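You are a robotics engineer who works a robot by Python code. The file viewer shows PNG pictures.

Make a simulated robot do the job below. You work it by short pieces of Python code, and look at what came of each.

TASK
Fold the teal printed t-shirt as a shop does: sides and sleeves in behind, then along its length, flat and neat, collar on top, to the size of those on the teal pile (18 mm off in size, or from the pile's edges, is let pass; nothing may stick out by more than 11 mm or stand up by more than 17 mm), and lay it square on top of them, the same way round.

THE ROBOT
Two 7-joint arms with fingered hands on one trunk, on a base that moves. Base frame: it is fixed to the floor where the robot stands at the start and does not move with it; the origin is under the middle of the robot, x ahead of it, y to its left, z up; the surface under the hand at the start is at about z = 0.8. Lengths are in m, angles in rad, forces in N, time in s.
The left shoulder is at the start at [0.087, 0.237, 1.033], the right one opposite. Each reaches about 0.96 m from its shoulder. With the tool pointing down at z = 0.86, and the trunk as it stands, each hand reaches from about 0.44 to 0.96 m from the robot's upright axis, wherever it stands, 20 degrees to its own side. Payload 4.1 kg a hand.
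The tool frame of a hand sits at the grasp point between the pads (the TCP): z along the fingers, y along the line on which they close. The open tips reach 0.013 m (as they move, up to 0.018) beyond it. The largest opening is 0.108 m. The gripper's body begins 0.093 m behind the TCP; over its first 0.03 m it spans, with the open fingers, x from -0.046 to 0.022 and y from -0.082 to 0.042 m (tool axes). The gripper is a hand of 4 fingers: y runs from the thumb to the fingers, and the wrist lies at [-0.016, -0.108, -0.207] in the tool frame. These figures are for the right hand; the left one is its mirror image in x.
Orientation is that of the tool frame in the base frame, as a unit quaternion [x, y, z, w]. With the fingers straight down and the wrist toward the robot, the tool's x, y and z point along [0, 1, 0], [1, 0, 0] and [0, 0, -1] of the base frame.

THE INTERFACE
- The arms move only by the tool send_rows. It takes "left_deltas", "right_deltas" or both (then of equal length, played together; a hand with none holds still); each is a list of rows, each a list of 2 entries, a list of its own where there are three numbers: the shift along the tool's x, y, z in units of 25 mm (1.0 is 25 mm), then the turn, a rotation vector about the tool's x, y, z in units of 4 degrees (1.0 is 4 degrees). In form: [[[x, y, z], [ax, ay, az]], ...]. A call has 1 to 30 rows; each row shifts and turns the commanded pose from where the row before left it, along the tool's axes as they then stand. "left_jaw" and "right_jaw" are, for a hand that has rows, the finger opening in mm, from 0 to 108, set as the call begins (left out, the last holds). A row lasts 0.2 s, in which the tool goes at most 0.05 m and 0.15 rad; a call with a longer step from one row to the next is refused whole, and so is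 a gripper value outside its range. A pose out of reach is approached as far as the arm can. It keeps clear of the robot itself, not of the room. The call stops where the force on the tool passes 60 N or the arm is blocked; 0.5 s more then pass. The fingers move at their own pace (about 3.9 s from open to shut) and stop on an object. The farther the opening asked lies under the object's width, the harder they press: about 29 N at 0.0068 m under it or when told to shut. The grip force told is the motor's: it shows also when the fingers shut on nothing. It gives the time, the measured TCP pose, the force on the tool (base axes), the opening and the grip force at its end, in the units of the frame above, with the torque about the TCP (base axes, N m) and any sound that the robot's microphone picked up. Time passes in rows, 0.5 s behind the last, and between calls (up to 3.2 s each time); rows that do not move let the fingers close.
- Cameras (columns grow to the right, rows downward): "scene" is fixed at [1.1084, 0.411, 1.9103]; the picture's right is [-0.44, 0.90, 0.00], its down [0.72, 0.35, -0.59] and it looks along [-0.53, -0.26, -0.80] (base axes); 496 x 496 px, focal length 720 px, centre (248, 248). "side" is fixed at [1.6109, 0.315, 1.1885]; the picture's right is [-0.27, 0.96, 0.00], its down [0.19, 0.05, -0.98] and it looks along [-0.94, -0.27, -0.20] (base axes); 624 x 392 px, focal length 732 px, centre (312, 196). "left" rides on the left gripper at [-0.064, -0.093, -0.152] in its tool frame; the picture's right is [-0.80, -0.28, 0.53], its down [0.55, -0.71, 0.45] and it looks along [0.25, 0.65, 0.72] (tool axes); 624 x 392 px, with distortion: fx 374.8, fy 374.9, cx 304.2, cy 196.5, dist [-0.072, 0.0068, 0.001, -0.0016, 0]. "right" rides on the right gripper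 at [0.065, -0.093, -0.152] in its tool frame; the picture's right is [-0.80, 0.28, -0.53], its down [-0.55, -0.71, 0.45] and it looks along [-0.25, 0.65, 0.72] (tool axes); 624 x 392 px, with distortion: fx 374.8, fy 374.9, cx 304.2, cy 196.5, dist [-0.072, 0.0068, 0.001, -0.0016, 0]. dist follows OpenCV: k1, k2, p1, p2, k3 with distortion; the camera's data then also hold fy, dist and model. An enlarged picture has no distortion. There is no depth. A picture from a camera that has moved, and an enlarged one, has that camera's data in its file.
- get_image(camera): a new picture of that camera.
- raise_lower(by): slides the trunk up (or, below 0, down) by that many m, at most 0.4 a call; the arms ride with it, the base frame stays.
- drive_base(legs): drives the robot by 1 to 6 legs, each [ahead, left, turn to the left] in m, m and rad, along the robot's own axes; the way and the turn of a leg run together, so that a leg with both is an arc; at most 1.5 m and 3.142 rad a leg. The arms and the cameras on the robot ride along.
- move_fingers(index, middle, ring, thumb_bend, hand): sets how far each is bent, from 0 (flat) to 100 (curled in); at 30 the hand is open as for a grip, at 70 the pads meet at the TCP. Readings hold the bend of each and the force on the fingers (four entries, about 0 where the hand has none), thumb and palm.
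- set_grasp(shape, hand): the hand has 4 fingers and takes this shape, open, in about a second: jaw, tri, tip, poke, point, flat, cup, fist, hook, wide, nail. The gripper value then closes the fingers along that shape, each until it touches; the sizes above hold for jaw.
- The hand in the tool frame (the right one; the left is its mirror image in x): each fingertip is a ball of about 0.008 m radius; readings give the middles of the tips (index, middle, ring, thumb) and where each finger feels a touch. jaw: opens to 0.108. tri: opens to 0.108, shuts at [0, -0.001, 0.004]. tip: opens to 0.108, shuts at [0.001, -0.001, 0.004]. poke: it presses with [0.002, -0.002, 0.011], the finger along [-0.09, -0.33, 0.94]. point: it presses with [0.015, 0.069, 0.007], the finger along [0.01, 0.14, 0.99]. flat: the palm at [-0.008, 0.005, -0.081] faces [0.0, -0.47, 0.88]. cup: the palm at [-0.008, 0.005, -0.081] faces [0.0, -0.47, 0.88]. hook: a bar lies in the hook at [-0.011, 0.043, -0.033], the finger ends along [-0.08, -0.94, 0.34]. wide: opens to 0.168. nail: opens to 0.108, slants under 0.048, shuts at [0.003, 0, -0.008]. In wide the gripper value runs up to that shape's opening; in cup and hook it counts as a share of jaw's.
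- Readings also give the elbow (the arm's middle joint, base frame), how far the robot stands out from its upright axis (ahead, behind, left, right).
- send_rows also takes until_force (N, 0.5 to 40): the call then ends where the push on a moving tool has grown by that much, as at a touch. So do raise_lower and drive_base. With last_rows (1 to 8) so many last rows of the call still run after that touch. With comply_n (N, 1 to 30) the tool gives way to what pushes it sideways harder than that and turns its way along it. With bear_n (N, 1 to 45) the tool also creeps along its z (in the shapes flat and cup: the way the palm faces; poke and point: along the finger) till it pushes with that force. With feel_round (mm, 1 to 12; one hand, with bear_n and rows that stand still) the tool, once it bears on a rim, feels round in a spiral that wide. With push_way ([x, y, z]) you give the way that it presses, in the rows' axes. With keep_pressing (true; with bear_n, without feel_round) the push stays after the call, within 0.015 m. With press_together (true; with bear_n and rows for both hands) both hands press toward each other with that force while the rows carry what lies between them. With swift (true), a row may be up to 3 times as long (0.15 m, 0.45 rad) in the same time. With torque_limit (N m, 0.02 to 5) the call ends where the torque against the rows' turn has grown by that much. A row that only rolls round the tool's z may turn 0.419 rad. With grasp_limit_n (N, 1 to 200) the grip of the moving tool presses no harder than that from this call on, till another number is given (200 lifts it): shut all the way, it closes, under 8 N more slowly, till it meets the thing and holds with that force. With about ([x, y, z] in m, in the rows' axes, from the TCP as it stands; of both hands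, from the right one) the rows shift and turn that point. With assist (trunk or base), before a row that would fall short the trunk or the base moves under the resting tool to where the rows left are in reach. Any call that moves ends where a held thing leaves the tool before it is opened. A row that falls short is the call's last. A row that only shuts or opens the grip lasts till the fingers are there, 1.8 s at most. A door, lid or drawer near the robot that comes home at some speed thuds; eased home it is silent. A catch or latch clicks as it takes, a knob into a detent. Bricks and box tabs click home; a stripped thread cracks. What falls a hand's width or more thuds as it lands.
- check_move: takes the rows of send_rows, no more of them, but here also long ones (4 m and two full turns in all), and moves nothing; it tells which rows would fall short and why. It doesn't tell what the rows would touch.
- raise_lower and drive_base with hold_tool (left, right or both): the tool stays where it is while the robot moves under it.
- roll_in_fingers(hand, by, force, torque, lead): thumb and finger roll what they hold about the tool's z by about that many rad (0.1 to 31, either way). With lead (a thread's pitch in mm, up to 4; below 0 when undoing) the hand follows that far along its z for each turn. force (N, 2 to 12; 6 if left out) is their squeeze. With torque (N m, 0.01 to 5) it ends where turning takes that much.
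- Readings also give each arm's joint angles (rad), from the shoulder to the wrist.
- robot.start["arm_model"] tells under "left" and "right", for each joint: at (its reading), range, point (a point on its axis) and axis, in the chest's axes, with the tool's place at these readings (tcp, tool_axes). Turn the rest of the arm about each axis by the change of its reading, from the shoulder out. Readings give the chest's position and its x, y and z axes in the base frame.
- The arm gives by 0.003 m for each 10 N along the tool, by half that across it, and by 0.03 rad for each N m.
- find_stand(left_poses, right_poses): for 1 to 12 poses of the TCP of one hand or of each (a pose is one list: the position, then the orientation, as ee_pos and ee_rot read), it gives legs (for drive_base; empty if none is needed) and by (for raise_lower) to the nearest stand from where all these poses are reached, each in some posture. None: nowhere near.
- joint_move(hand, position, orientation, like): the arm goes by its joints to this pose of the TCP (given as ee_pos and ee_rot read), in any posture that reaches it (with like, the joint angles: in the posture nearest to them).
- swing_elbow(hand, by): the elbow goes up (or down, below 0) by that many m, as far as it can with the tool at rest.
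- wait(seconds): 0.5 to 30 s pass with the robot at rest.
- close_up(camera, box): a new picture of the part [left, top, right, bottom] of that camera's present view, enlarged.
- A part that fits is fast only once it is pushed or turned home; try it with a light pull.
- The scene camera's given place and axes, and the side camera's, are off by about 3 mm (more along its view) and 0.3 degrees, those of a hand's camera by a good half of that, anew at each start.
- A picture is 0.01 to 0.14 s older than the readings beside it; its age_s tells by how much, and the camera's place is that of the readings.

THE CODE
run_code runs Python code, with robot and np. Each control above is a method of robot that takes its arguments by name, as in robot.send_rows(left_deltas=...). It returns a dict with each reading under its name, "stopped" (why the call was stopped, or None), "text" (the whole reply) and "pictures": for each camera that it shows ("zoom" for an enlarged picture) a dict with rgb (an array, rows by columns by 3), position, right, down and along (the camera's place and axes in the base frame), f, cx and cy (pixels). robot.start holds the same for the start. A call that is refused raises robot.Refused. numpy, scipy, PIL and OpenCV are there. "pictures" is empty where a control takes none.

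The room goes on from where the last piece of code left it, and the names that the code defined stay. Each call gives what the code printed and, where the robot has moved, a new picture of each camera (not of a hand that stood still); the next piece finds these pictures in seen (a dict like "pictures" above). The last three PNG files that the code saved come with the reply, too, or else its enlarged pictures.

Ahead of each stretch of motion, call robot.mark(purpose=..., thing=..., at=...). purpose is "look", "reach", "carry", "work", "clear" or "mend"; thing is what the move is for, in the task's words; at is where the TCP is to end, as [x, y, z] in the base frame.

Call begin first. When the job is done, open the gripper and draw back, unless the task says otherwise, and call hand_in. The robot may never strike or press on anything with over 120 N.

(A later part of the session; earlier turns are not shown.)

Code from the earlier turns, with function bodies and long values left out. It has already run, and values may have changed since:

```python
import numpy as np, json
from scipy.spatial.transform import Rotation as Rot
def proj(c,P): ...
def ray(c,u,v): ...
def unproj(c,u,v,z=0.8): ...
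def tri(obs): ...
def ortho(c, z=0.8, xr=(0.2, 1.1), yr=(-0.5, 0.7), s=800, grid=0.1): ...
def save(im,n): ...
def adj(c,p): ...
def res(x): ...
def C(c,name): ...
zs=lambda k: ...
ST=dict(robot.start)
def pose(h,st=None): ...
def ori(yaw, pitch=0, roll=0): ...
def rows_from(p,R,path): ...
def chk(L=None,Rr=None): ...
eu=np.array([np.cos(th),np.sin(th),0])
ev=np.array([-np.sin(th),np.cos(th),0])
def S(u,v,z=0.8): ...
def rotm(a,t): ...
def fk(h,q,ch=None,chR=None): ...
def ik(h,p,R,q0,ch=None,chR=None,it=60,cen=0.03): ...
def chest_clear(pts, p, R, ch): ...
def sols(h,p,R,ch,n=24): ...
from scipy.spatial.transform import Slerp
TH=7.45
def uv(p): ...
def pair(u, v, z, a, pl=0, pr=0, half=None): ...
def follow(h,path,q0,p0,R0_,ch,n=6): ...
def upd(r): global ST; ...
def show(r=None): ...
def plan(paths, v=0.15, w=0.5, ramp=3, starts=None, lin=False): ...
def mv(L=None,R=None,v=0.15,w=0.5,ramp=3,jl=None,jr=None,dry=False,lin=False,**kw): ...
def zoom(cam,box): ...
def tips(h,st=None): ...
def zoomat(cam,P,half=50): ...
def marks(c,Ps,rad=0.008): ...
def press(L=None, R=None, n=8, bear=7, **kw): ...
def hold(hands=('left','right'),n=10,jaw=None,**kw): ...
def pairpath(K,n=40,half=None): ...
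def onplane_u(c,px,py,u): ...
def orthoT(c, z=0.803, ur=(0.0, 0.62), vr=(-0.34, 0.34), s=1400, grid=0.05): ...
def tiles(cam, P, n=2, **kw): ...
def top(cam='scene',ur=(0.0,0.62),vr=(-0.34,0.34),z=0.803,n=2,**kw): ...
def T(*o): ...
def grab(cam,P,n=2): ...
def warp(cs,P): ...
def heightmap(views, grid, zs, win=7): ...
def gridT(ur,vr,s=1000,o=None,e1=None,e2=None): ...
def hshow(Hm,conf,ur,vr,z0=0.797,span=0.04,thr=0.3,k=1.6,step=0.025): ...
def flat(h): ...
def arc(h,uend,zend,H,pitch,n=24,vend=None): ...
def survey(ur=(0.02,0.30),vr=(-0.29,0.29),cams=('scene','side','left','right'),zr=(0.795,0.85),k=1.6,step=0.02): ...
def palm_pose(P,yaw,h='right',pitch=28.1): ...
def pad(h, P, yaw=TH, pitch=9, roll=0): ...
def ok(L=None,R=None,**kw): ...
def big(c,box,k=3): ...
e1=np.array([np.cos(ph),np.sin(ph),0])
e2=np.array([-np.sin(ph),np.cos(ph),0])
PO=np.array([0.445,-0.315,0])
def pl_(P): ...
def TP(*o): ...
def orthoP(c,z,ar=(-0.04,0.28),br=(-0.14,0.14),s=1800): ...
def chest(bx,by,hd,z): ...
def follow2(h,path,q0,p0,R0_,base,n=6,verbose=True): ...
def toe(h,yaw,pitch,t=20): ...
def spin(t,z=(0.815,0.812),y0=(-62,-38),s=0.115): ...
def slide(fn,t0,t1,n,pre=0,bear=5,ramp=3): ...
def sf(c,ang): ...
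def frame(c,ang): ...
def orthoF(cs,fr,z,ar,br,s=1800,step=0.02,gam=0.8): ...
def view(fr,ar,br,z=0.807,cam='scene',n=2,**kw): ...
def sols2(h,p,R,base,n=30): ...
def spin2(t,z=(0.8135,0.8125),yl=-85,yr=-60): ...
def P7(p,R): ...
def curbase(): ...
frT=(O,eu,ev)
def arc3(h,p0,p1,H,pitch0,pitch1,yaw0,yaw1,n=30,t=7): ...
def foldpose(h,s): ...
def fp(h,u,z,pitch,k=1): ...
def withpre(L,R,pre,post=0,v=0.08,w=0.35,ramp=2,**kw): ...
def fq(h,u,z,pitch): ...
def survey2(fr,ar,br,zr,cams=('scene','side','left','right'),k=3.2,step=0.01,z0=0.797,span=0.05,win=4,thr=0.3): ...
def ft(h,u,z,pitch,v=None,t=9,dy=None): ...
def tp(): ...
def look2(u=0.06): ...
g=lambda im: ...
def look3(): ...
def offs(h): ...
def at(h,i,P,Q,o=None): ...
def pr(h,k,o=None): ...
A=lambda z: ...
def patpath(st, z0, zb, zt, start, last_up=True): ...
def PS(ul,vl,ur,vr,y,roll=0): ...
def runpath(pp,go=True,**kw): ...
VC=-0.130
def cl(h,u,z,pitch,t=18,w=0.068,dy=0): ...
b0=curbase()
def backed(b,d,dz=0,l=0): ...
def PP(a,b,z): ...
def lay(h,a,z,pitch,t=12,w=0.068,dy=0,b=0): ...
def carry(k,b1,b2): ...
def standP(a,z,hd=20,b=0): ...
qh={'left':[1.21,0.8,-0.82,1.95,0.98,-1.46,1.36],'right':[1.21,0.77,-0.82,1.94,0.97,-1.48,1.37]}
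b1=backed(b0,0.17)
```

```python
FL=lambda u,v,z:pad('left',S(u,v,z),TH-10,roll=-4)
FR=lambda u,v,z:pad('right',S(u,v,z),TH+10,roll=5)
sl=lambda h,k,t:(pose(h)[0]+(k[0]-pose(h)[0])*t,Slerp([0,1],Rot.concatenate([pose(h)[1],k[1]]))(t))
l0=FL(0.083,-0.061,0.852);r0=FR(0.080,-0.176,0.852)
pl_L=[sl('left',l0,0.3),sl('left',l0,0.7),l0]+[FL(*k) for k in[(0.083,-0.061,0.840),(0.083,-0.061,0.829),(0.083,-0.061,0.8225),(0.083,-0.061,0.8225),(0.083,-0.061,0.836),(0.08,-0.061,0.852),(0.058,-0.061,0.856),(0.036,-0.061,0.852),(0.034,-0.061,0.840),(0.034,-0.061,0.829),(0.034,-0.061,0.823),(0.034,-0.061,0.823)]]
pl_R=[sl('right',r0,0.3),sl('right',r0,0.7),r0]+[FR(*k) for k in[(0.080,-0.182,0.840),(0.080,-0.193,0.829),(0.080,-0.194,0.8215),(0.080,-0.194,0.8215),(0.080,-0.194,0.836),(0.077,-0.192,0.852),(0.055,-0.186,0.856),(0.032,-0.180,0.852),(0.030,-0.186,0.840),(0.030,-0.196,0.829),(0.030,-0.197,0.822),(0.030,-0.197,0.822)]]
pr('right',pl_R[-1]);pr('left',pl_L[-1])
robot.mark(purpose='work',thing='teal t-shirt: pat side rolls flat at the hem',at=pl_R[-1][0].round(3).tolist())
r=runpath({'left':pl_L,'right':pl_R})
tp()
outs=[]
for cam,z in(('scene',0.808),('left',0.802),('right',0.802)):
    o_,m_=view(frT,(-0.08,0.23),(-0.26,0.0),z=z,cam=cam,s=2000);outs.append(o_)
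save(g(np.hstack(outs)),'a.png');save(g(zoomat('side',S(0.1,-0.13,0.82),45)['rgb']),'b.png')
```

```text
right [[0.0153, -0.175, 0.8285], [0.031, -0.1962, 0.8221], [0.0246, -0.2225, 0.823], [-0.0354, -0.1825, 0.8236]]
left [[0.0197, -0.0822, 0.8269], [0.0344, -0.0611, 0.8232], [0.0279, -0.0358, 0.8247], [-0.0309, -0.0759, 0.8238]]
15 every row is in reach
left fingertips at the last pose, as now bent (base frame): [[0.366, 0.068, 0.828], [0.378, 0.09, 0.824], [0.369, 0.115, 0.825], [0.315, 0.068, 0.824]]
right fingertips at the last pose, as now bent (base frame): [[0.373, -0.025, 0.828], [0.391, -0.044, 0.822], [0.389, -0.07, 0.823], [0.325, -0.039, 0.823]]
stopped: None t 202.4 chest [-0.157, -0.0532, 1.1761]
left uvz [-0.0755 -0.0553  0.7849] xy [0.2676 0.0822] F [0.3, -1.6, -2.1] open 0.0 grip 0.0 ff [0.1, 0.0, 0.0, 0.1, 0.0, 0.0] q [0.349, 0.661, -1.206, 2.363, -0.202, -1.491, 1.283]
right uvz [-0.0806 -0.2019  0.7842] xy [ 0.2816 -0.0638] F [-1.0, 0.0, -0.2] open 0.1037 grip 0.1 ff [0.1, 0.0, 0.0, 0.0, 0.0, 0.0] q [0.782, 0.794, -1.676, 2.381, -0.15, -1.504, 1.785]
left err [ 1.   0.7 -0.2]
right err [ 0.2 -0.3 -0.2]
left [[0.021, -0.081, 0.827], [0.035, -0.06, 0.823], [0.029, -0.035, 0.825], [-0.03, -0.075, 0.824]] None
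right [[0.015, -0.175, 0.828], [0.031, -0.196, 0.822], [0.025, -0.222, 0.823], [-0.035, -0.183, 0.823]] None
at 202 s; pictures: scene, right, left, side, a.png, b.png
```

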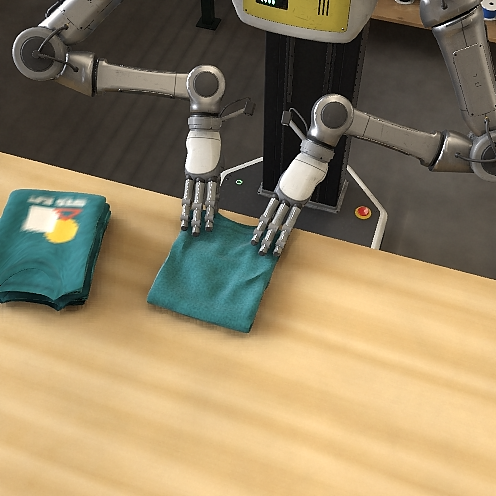

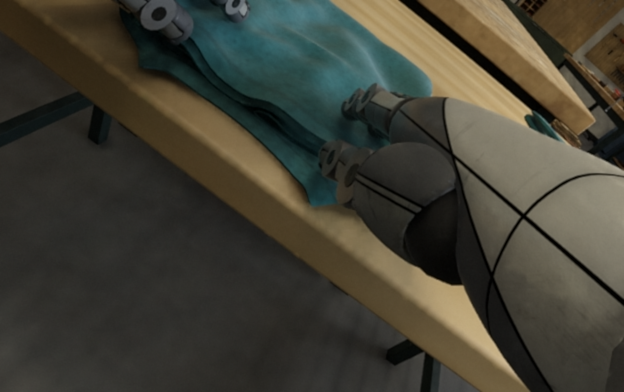

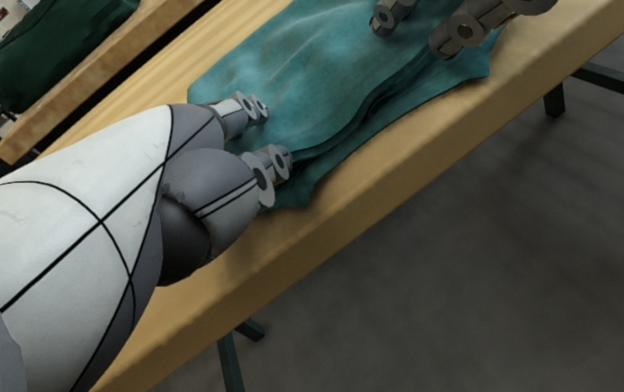

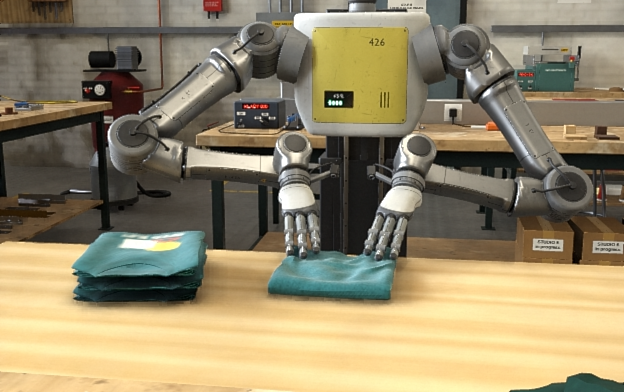

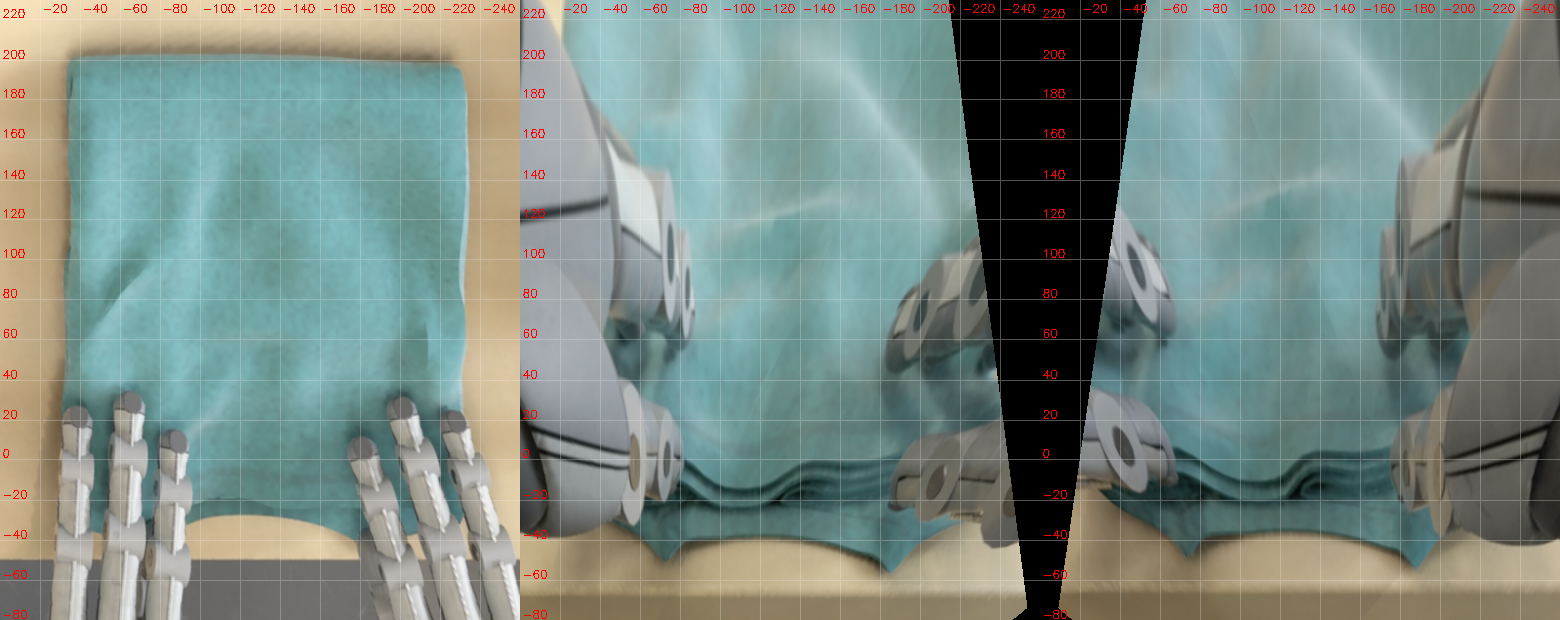

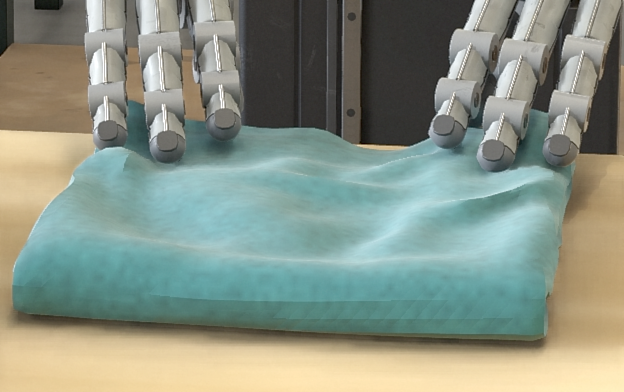

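```python
robot.mark(purpose='work',thing='teal t-shirt: draw its collar end over the table edge',at=(pose('right')[0]-0.078*eu).round(3).tolist())
r=upd(robot.drive_base(legs=[[-0.17,0,0]],hold_tool='both'));show(r);tp();print(curbase())
outs=[]
for cam,z in(('scene',0.808),('left',0.802),('right',0.802)):
    o_,m_=view(frT,(-0.08,0.23),(-0.26,0.0),z=z,cam=cam,s=2000);outs.append(o_)
save(g(np.hstack(outs)),'a.png')
save(np.hstack([marks(zoomat('scene',tips('left')[1],40),tips('left')),marks(zoomat('scene',tips('right')[1],40),tips('right'))]),'b.png')
```

```text
stopped: None t 206.5 chest [-0.3229, -0.0748, 1.176]
left uvz [-0.074  -0.0565  0.7845] xy [0.2692 0.0812] F [-1.6, -0.2, -1.4] open 0.0 grip 0.0 ff [0.0, 0.1, 0.0, 0.0, 0.0, 0.0] q [0.602, 0.634, -1.054, 1.981, 0.115, -1.236, 1.215]
right uvz [-0.079  -0.2021  0.7835] xy [ 0.2832 -0.0638] F [-0.6, 0.2, 0.3] open 0.1037 grip 0.0 ff [0.1, 0.0, 0.1, 0.0, 0.0, 0.1] q [0.972, 0.792, -1.539, 1.998, 0.143, -1.121, 1.698]
left [[0.022, -0.083, 0.827], [0.037, -0.061, 0.823], [0.03, -0.036, 0.824], [-0.028, -0.076, 0.823]] None
right [[0.017, -0.175, 0.828], [0.033, -0.197, 0.821], [0.026, -0.223, 0.822], [-0.034, -0.183, 0.823]] None
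(np.float64(-0.3269), np.float64(-0.07680000000000001), np.float64(7.400037389503462), np.float64(1.176))
at 206 s; pictures: scene, side, a.png, b.png
```

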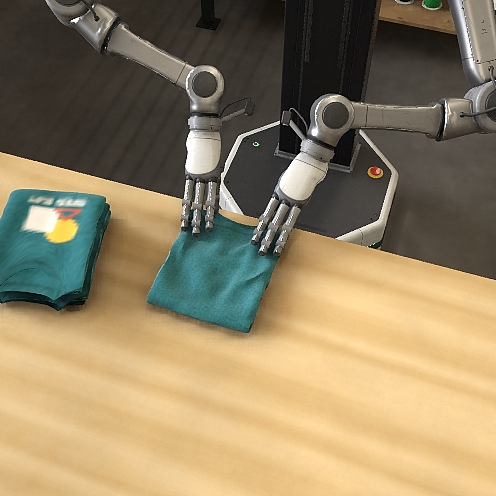

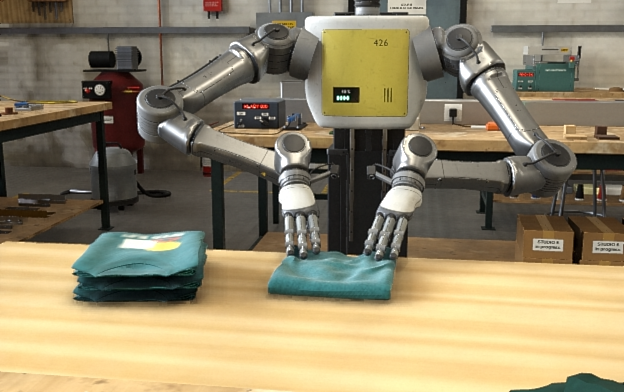

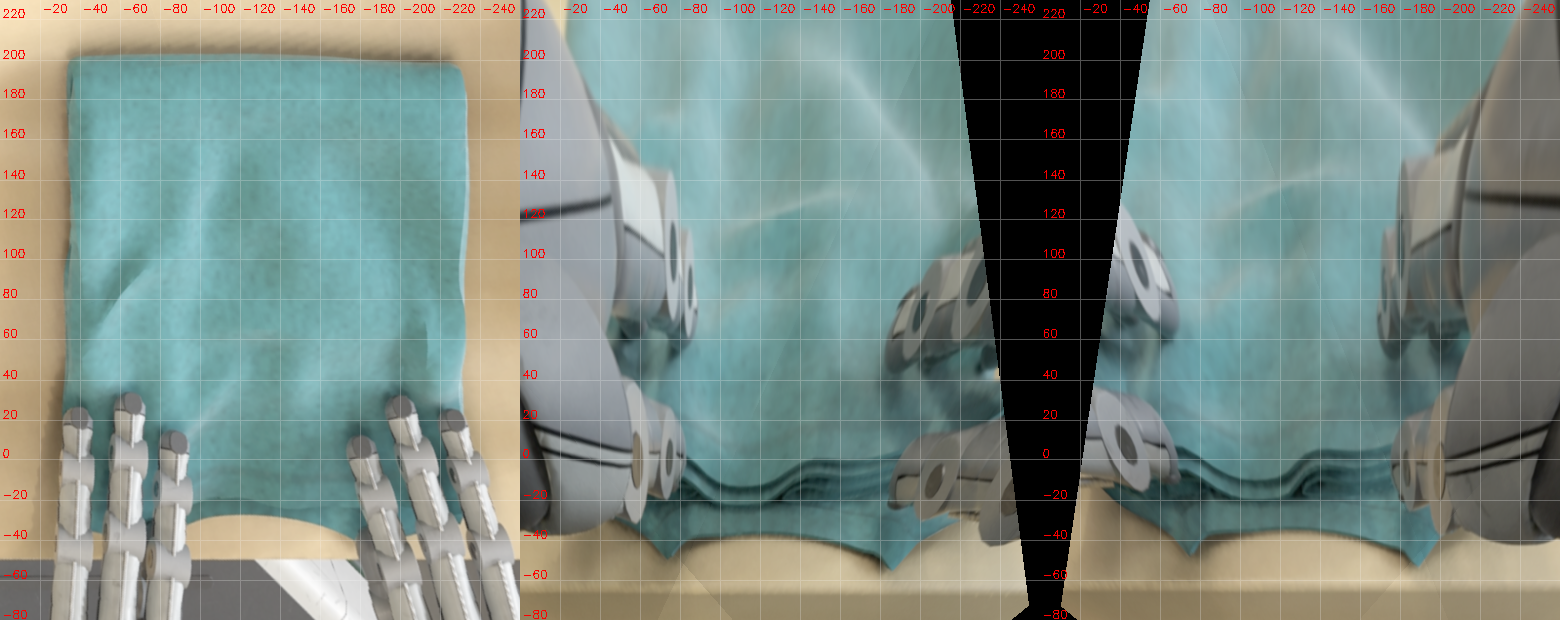

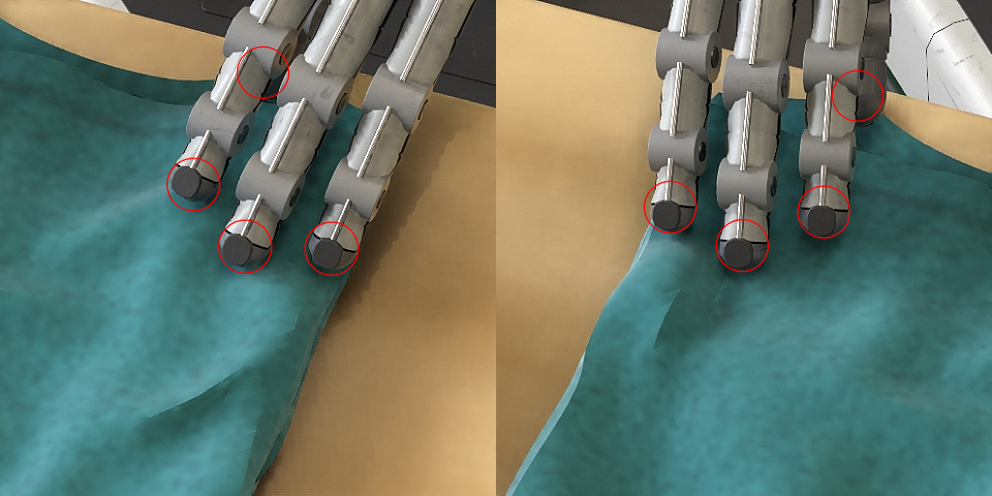

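```python
def rel(h,du,dz,dv=0):
    p,Q=pose(h);return p+du*eu+dv*ev+[0,0,dz],Q
L=[rel('left',0,-0.003),rel('left',-0.045,-0.003)];Rk=[rel('right',0,-0.002),rel('right',-0.045,-0.002)]
if ok(L,Rk,v=0.05,lin=True,ramp=2):
    mv(L,Rk,v=0.05,lin=True,ramp=2);tp()
    o_,m_=view(frT,(-0.12,0.20),(-0.26,0.0),z=0.808,cam='scene',s=2000);save(g(o_),'a.png')
```

```text
7 rows; every row is in reach
stopped: None t 208.5 chest [-0.3236, -0.0749, 1.1756]
left uvz [-0.1197 -0.0564  0.782 ] xy [0.2239 0.0754] F [0.4, -1.6, -0.8] open 0.0 grip 0.0 ff [0.0, 0.0, 0.1, 0.1, 0.1, 0.0] q [0.527, 0.644, -1.073, 2.094, 0.038, -1.304, 1.234]
right uvz [-0.1245 -0.2023  0.7817] xy [ 0.2381 -0.0699] F [0.8, 0.0, -0.5] open 0.1037 grip 0.0 ff [0.1, 0.1, 0.1, 0.0, 0.0, 0.0] q [0.923, 0.808, -1.562, 2.112, 0.07, -1.216, 1.733]
left err mm [-0.7  0.   0.5] deg 0.16
right err mm [-0.5 -0.3  0.2] deg 0.0
left [[-0.024, -0.082, 0.824], [-0.009, -0.061, 0.821], [-0.015, -0.036, 0.822], [-0.074, -0.076, 0.821]] None
right [[-0.028, -0.176, 0.826], [-0.013, -0.197, 0.819], [-0.019, -0.223, 0.82], [-0.079, -0.183, 0.821]] None
at 209 s; pictures: scene, right, left, side, a.png
```

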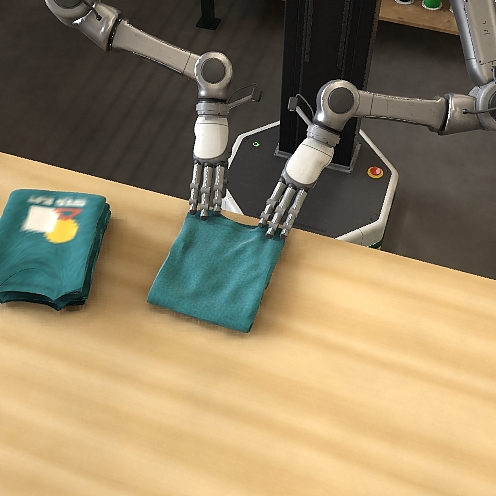

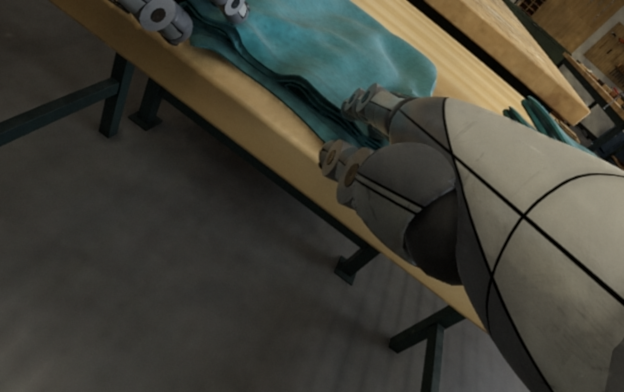

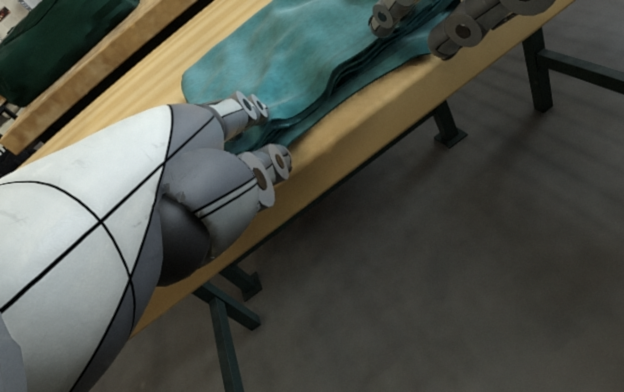

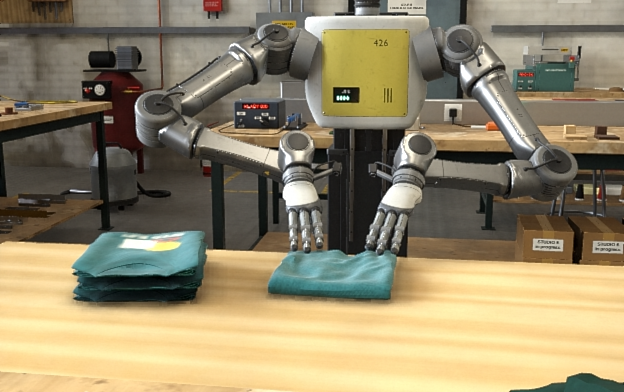

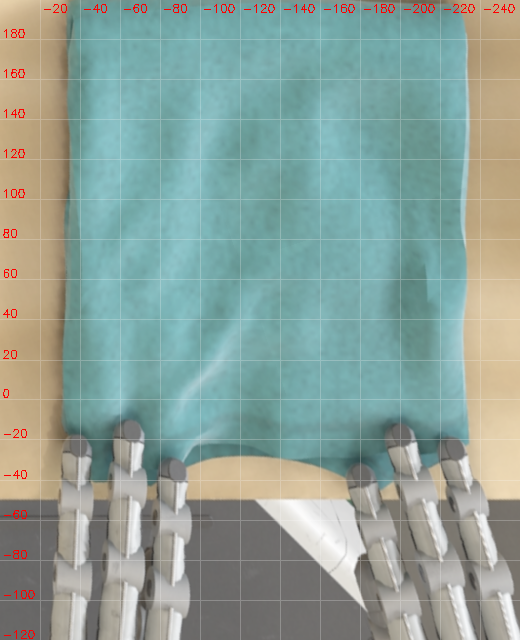

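```python
OJ={'left':np.array([[-0.009,0.061,0.004],[0.01,0.062,0.004],[0.028,0.062,0],[0.007,-0.061,0.002]]),'right':np.array([[0.009,0.061,0.004],[-0.01,0.062,0.004],[-0.028,0.062,0],[-0.007,-0.061,0.002]])}
QL=toe('left',TH-6,-12,9);QR=toe('right',TH+6,-12,9)
JL=lambda u,z:at('left',1,S(u,-0.064,z),QL,OJ['left']);JR=lambda u,z:at('right',1,S(u,-0.197,z),QR,OJ['right'])
L=[rel('left',0.002,0.03),JL(0.036,0.856)];Rk=[rel('right',0.002,0.03),JR(0.034,0.856)]
pr('left',L[-1],OJ['left']);pr('right',Rk[-1],OJ['right'])
if ok(L+[JL(0.036,0.819),JL(-0.04,0.819)],Rk+[JR(0.034,0.819),JR(-0.04,0.819)]):
    robot.mark(purpose='reach',thing='hem end of the teal t-shirt',at=JR(0.034,0.819)[0].round(3).tolist())
    mv(L,Rk,v=0.15)
    for h in('left','right'): upd(robot.set_grasp(shape='jaw',hand=h))
    tp()
    outs=[]
    for cam,z in(('scene',0.808),('left',0.802),('right',0.802)):
        o_,m_=view(frT,(-0.08,0.23),(-0.26,0.0),z=z,cam=cam,s=2000);outs.append(o_)
    save(g(np.hstack(outs)),'a.png')
```

```text
left [[0.0337, -0.0826, 0.8591], [0.036, -0.064, 0.856], [0.0382, -0.0457, 0.8571], [-0.0834, -0.0541, 0.884]]
right [[0.0317, -0.1784, 0.8591], [0.034, -0.197, 0.856], [0.0362, -0.2153, 0.8571], [-0.0854, -0.2069, 0.884]]
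13 rows; every row is in reach
stopped: None t 210.8 chest [-0.3222, -0.0747, 1.1756]
left uvz [-0.0241 -0.0668  0.8738] xy [0.3201 0.0774] F [2.6, 0.1, -0.9] open 0.0 grip 0.1 ff [0.0, 0.0, 0.0, 0.0, 0.0, 0.0] q [0.895, 0.576, -0.843, 1.817, 0.775, -1.511, 1.1]
right uvz [-0.0257 -0.1936  0.875 ] xy [ 0.3349 -0.0485] F [-0.9, 0.1, 0.0] open 0.1037 grip 0.2 ff [0.0, 0.0, 0.0, 0.1, 0.1, 0.0] q [1.274, 0.791, -1.403, 1.854, 0.986, -1.121, 1.419]
left err mm [ 0.1  0.1 -0.5] deg 0.31
right err mm [0.4 0.5 0.7] deg 0.15
left [[0.035, -0.082, 0.86], [0.036, -0.065, 0.854], [0.039, -0.047, 0.857], [-0.083, -0.054, 0.884]] None
right [[0.033, -0.179, 0.86], [0.035, -0.196, 0.856], [0.043, -0.214, 0.857], [-0.081, -0.206, 0.881]] None
at 213 s; pictures: scene, right, left, side, a.png
```

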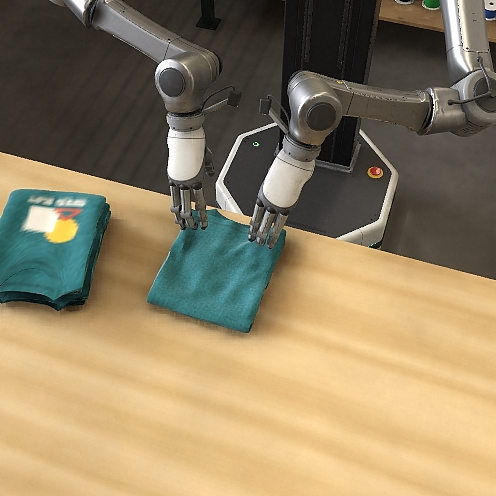

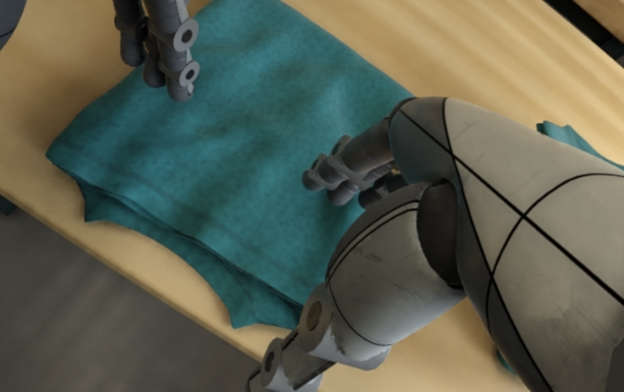

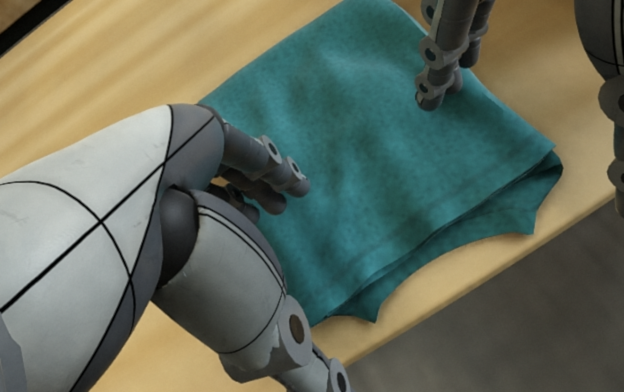

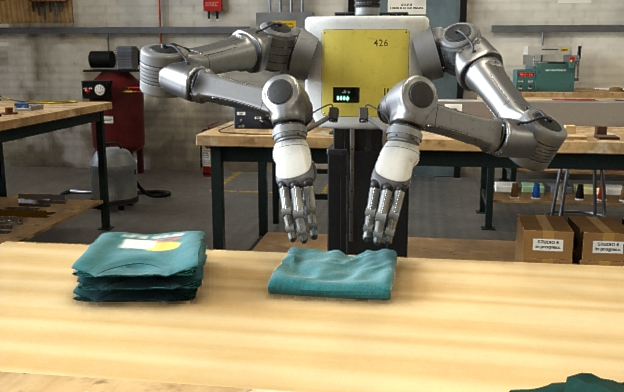

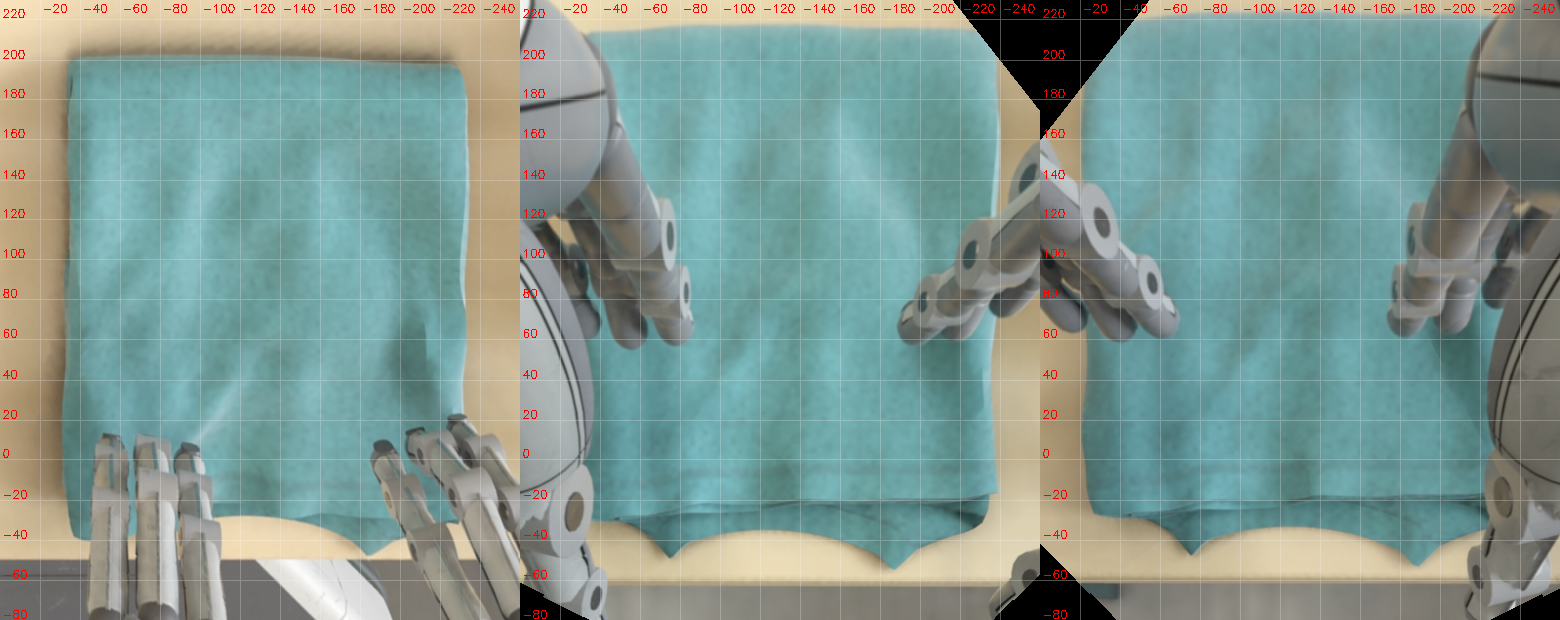

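```python
L=[JL(0.036,0.8195),JL(0.0355,0.8195),JL(0.0,0.8195)];Rk=[JR(0.034,0.8175),JR(0.0335,0.8175),JR(0.0,0.8175)]
robot.mark(purpose='work',thing='teal t-shirt: draw its collar end over the table edge',at=JR(-0.038,0.818)[0].round(3).tolist())
pp={'left':[JL(0.036,z) for z in(0.848,0.835,0.824,0.8195,0.8195)]+[JL(u,0.8195) for u in(0.033,0.026,0.017,0.008,0.002,0.0)],
    'right':[JR(0.034,z) for z in(0.848,0.834,0.823,0.8175,0.8175)]+[JR(u,0.8175) for u in(0.031,0.025,0.016,0.008,0.002,0.0)]}
runpath(pp);tp()
def v3(ur=(-0.14,0.22),z=0.802):
    outs=[]
    for cam,zz in(('scene',0.808),('left',z),('right',z)):
        o_,m_=view(frT,ur,(-0.26,0.0),z=zz,cam=cam,s=2000);outs.append(o_)
    save(g(np.hstack(outs)),'a.png')
v3()
```

```text
11 every row is in reach
left fingertips at the last pose, as now bent (base frame): [[0.344, 0.065, 0.824], [0.343, 0.084, 0.819], [0.343, 0.102, 0.822], [0.224, 0.079, 0.849]]
right fingertips at the last pose, as now bent (base frame): [[0.357, -0.03, 0.822], [0.362, -0.049, 0.818], [0.372, -0.065, 0.819], [0.248, -0.073, 0.844]]
stopped: None t 215.2 chest [-0.3226, -0.0748, 1.1764]
left uvz [-0.0603 -0.0664  0.8382] xy [0.2841 0.0731] F [2.8, -0.3, -2.1] open 0.1042 grip 0.1 ff [0.0, 0.0, 0.0, 0.0, 0.1, 0.0] q [0.81, 0.592, -0.892, 1.904, 0.702, -1.497, 1.147]
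right uvz [-0.0603 -0.1946  0.8364] xy [ 0.3007 -0.054 ] F [0.8, -0.4, 0.0] open 0.1049 grip 0.1 ff [0.0, 0.0, 0.0, 0.0, 0.0, 0.0] q [1.182, 0.794, -1.422, 1.932, 0.855, -1.131, 1.499]
left err [-0.3  0.5  0.4]
right err [-0.1 -0.6  0.6]
left [[-0.002, -0.082, 0.824], [-0.0, -0.063, 0.82], [0.002, -0.046, 0.821], [-0.119, -0.053, 0.848]] None
right [[-0.002, -0.18, 0.821], [-0.0, -0.197, 0.818], [0.002, -0.216, 0.819], [-0.12, -0.207, 0.846]] None
at 215 s; pictures: scene, right, left, side, a.png
```

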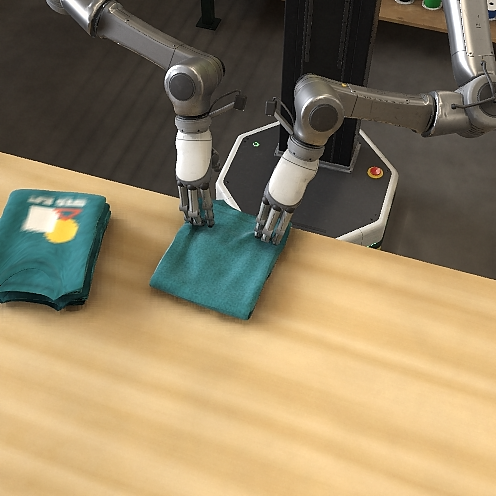

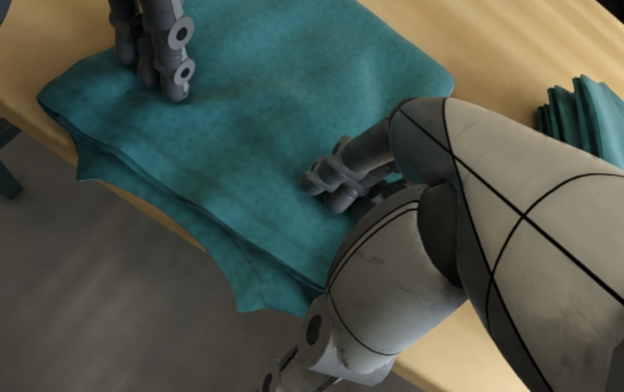

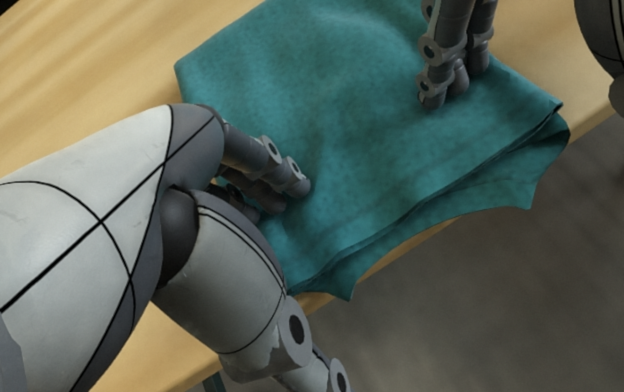

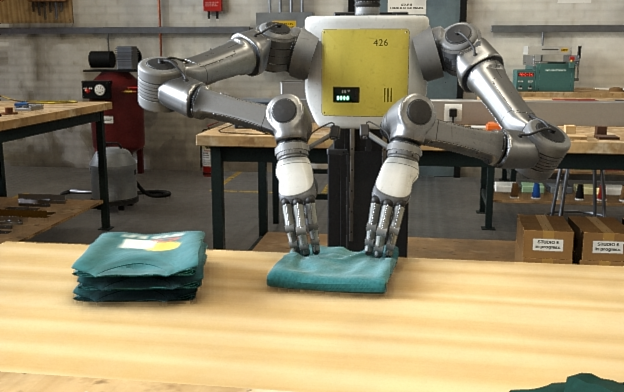

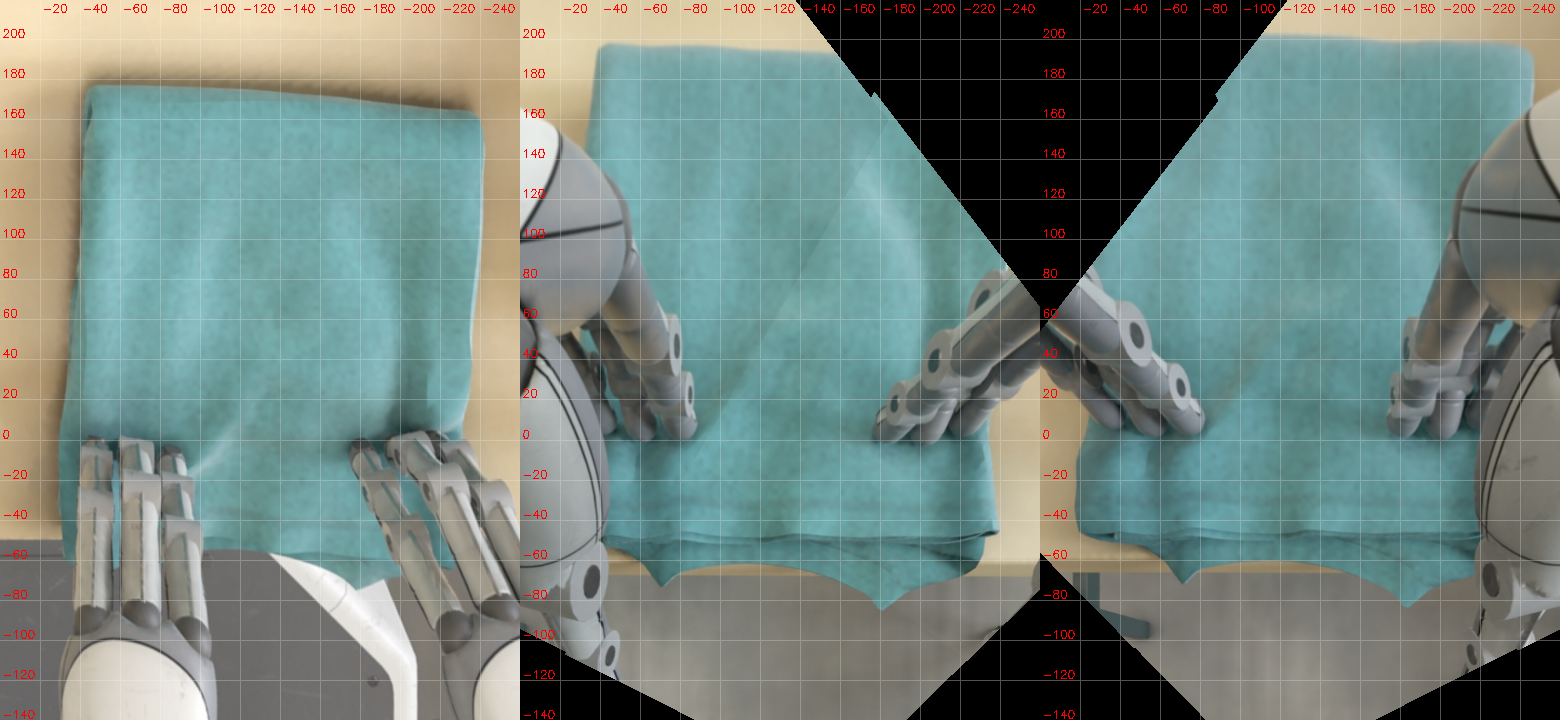

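```python
w_=np.cumsum([0.25,0.6,1,1,1,0.6,0.25]);w_/=w_[-1]
pp={'left':[JL(0,0.8165)]+[JL(-0.0485*t,0.8165) for t in w_],'right':[JR(0,0.8168)]+[JR(-0.041*t,0.8168) for t in w_]}
runpath(pp);tp();v3((-0.17,0.16),z=0.80)
```

```text
8 every row is in reach
left fingertips at the last pose, as now bent (base frame): [[0.296, 0.059, 0.821], [0.296, 0.077, 0.817], [0.295, 0.096, 0.818], [0.176, 0.072, 0.845]]
right fingertips at the last pose, as now bent (base frame): [[0.317, -0.035, 0.819], [0.319, -0.054, 0.817], [0.326, -0.071, 0.817], [0.203, -0.078, 0.845]]
stopped: None t 217.4 chest [-0.3231, -0.0749, 1.1769]
left uvz [-0.1086 -0.0668  0.8353] xy [0.2363 0.0665] F [2.0, -0.3, -0.1] open 0.1037 grip 0.2 ff [0.1, 0.0, 0.0, 0.1, 0.1, 0.0] q [0.74, 0.613, -0.908, 2.059, 0.644, -1.566, 1.227]
right uvz [-0.1008 -0.1935  0.8354] xy [ 0.2604 -0.0581] F [2.1, 0.8, 1.7] open 0.1049 grip 0.0 ff [0.1, 0.0, 0.1, 0.1, 0.0, 0.0] q [1.159, 0.822, -1.443, 2.058, 0.796, -1.182, 1.588]
left err [0.  0.2 0.5]
right err [0.2 0.6 0.3]
left [[-0.05, -0.082, 0.821], [-0.049, -0.063, 0.817], [-0.046, -0.046, 0.819], [-0.167, -0.054, 0.845]] None
right [[-0.042, -0.179, 0.819], [-0.041, -0.196, 0.817], [-0.038, -0.215, 0.818], [-0.16, -0.206, 0.845]] None
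at 218 s; pictures: scene, right, left, side, a.png
```

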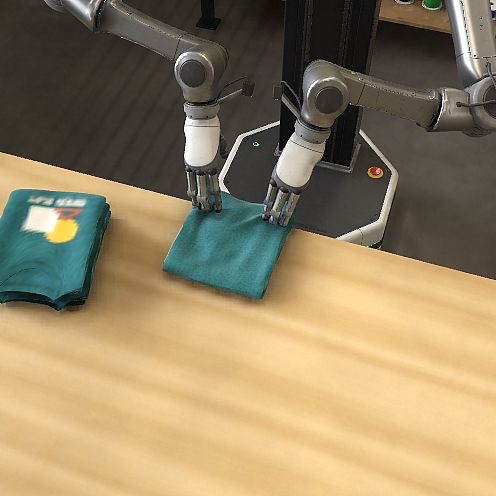

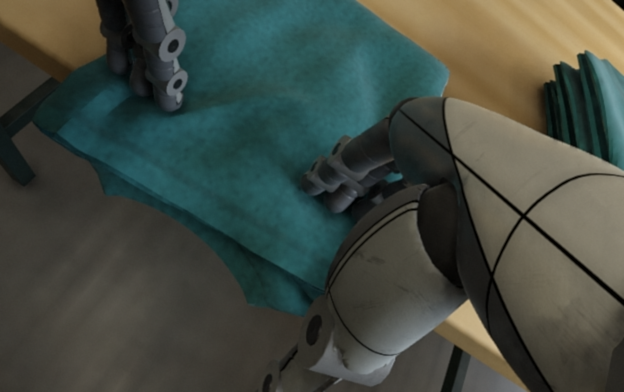

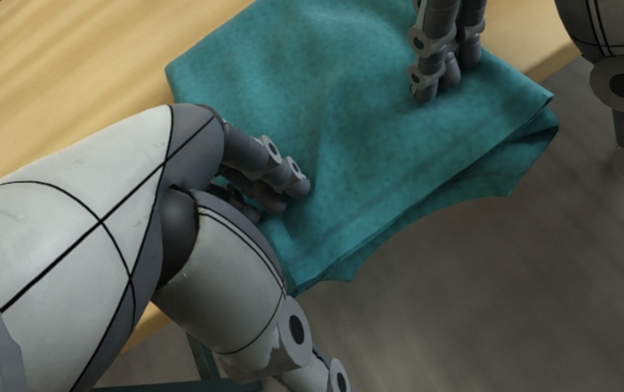

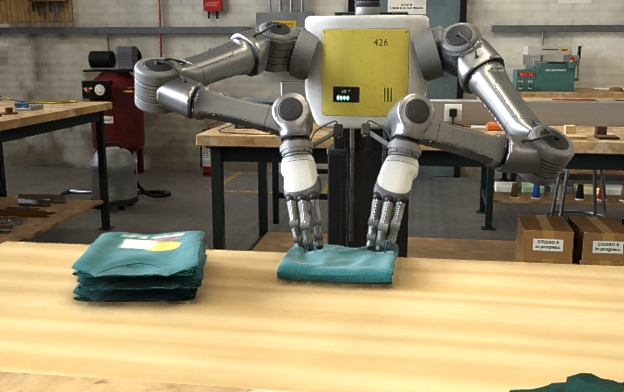

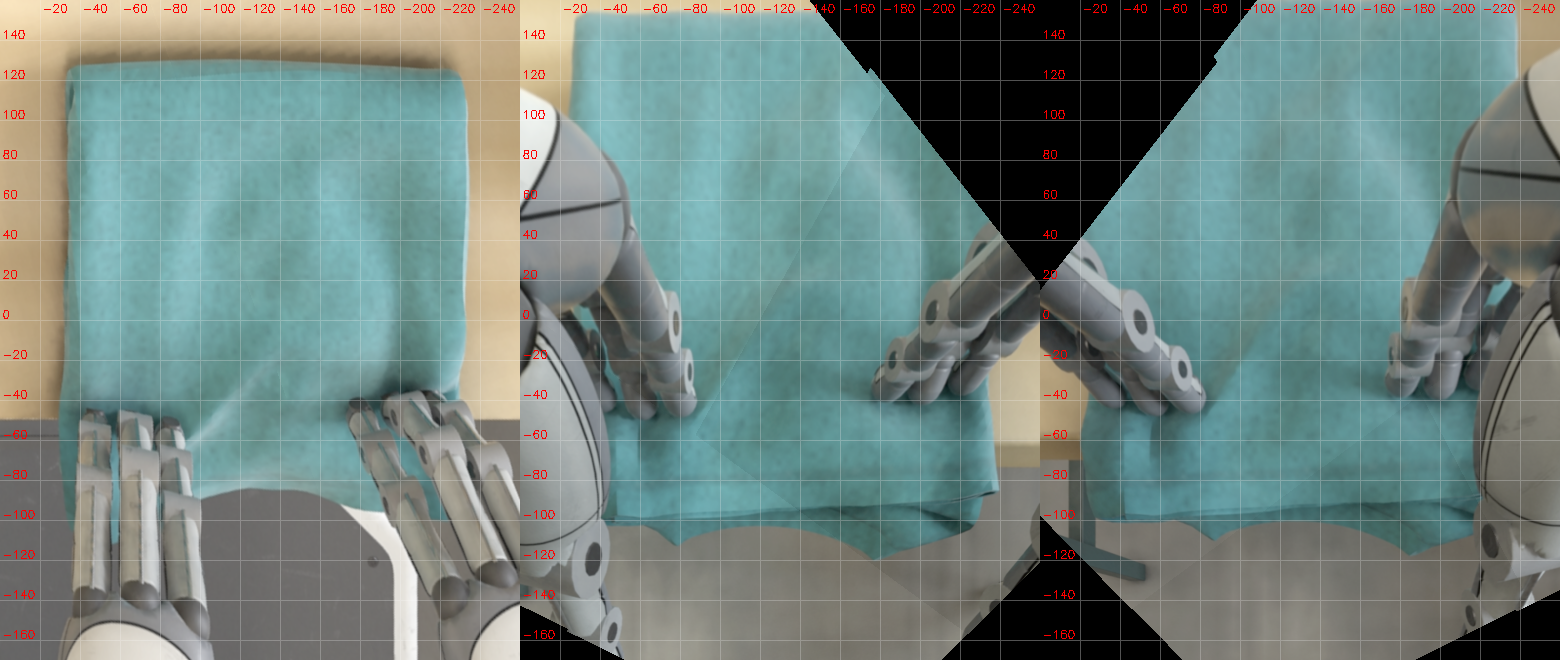

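```python
def cf(h,u,z,pitch,t,dy):
    s=1 if h=='left' else -1
    Q=toe(h,TH-s*dy,pitch,t);P=at(h,1,S(u,VC+s*0.067,z),Q,OJ[h]);return P
def seq(h):
    return [rel(h,0,0.022),cf(h,-0.07,0.853,10,11,4),cf(h,-0.105,0.852,42,14,2),cl(h,-0.132,0.790,72,t=15,w=0.067)]
L,Rk=seq('left'),seq('right')
for k in L: pr('left',k)
if ok(L+[cl('left',-0.076,0.795,72,t=15,w=0.067)],Rk+[cl('right',-0.076,0.795,72,t=15,w=0.067)],v=0.15,w=0.5):
    robot.mark(purpose='reach',thing='overhanging collar end of the teal t-shirt',at=cl('right',-0.076,0.80,72)[0].round(3).tolist())
    mv(L,Rk,v=0.15,w=0.5);tp()
```

```text
left [[-0.0502, -0.0817, 0.8433], [-0.0485, -0.0629, 0.8393], [-0.0464, -0.0459, 0.8405], [-0.1674, -0.0536, 0.8675]]
left [[-0.0729, -0.0809, 0.8577], [-0.0702, -0.0623, 0.8531], [-0.0689, -0.0452, 0.8538], [-0.1912, -0.0565, 0.8347]]
left [[-0.1101, -0.0806, 0.8558], [-0.1052, -0.0623, 0.852], [-0.1043, -0.0452, 0.8519], [-0.1983, -0.0615, 0.7722]]
left [[-0.1128, -0.0721, 0.8481], [-0.1069, -0.0537, 0.8468], [-0.1063, -0.0366, 0.8468], [-0.1476, -0.0561, 0.7313]]
21 rows; every row is in reach
stopped: None t 222.0 chest [-0.3245, -0.0749, 1.1756]
left uvz [-0.1324 -0.0632  0.7896] xy [0.2122 0.067 ] F [-0.5, 0.6, 0.1] open 0.1034 grip 0.0 ff [0.0, 0.0, 0.0, 0.0, 0.0, 0.1] q [0.248, 0.571, -1.091, 1.55, -1.778, -1.045, 2.398]
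right uvz [-0.1328 -0.1962  0.789 ] xy [ 0.2291 -0.065 ] F [-1.8, 1.3, -1.0] open 0.1049 grip 0.1 ff [0.0, 0.0, 0.0, 0.0, 0.0, 0.1] q [0.642, 0.623, -1.686, 1.552, -1.365, -1.504, 2.374]
left err mm [-0.4 -0.2 -0.4] deg 0.41
right err mm [-0.9  0.7 -1. ] deg 0.39
left [[-0.113, -0.072, 0.848], [-0.108, -0.054, 0.846], [-0.107, -0.037, 0.846], [-0.148, -0.056, 0.731]] None
right [[-0.111, -0.187, 0.847], [-0.107, -0.205, 0.845], [-0.106, -0.223, 0.846], [-0.149, -0.202, 0.73]] None
at 222 s; pictures: scene, right, left, side
```

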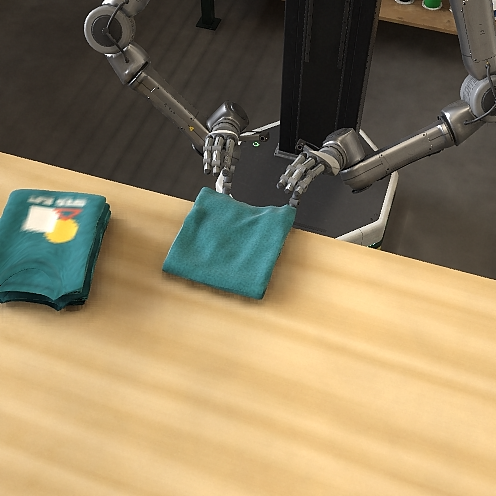

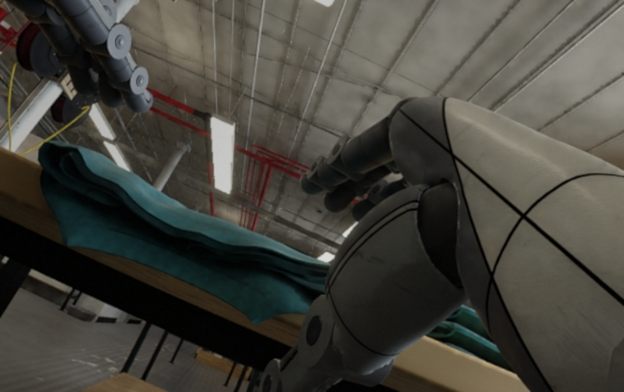

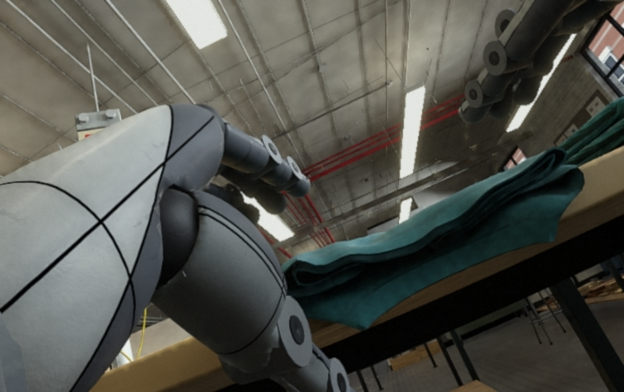

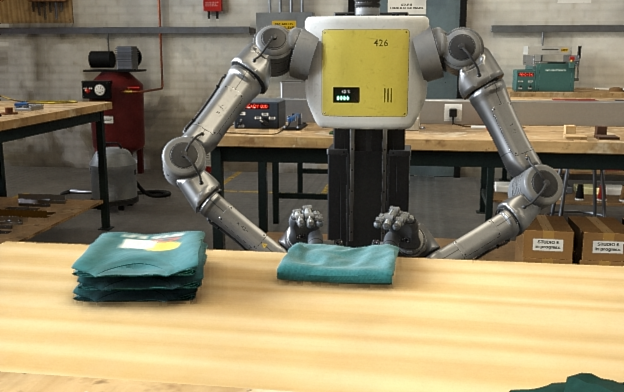

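```python
Pl=S(-0.10,-0.06,0.785);Pr=S(-0.10,-0.20,0.785)
cs=[zoomat('left',Pl,75),zoomat('right',Pl,75),zoomat('left',Pr,75),zoomat('right',Pr,75)]
g2=lambda im:(255*(im/255.)**0.55).astype(np.uint8)
save(g2(np.vstack([np.hstack([cs[0]['rgb'],cs[1]['rgb']]),np.hstack([cs[2]['rgb'],cs[3]['rgb']])])),'a.png');print([c['rgb'].shape for c in cs])
sc_=zoomat('scene',S(-0.06,-0.13,0.8),55);save(g(sc_['rgb']),'b.png')
```

```text
[(388, 624, 3), (388, 624, 3), (388, 624, 3), (388, 624, 3)]
at 222 s; pictures: a.png, b.png
```

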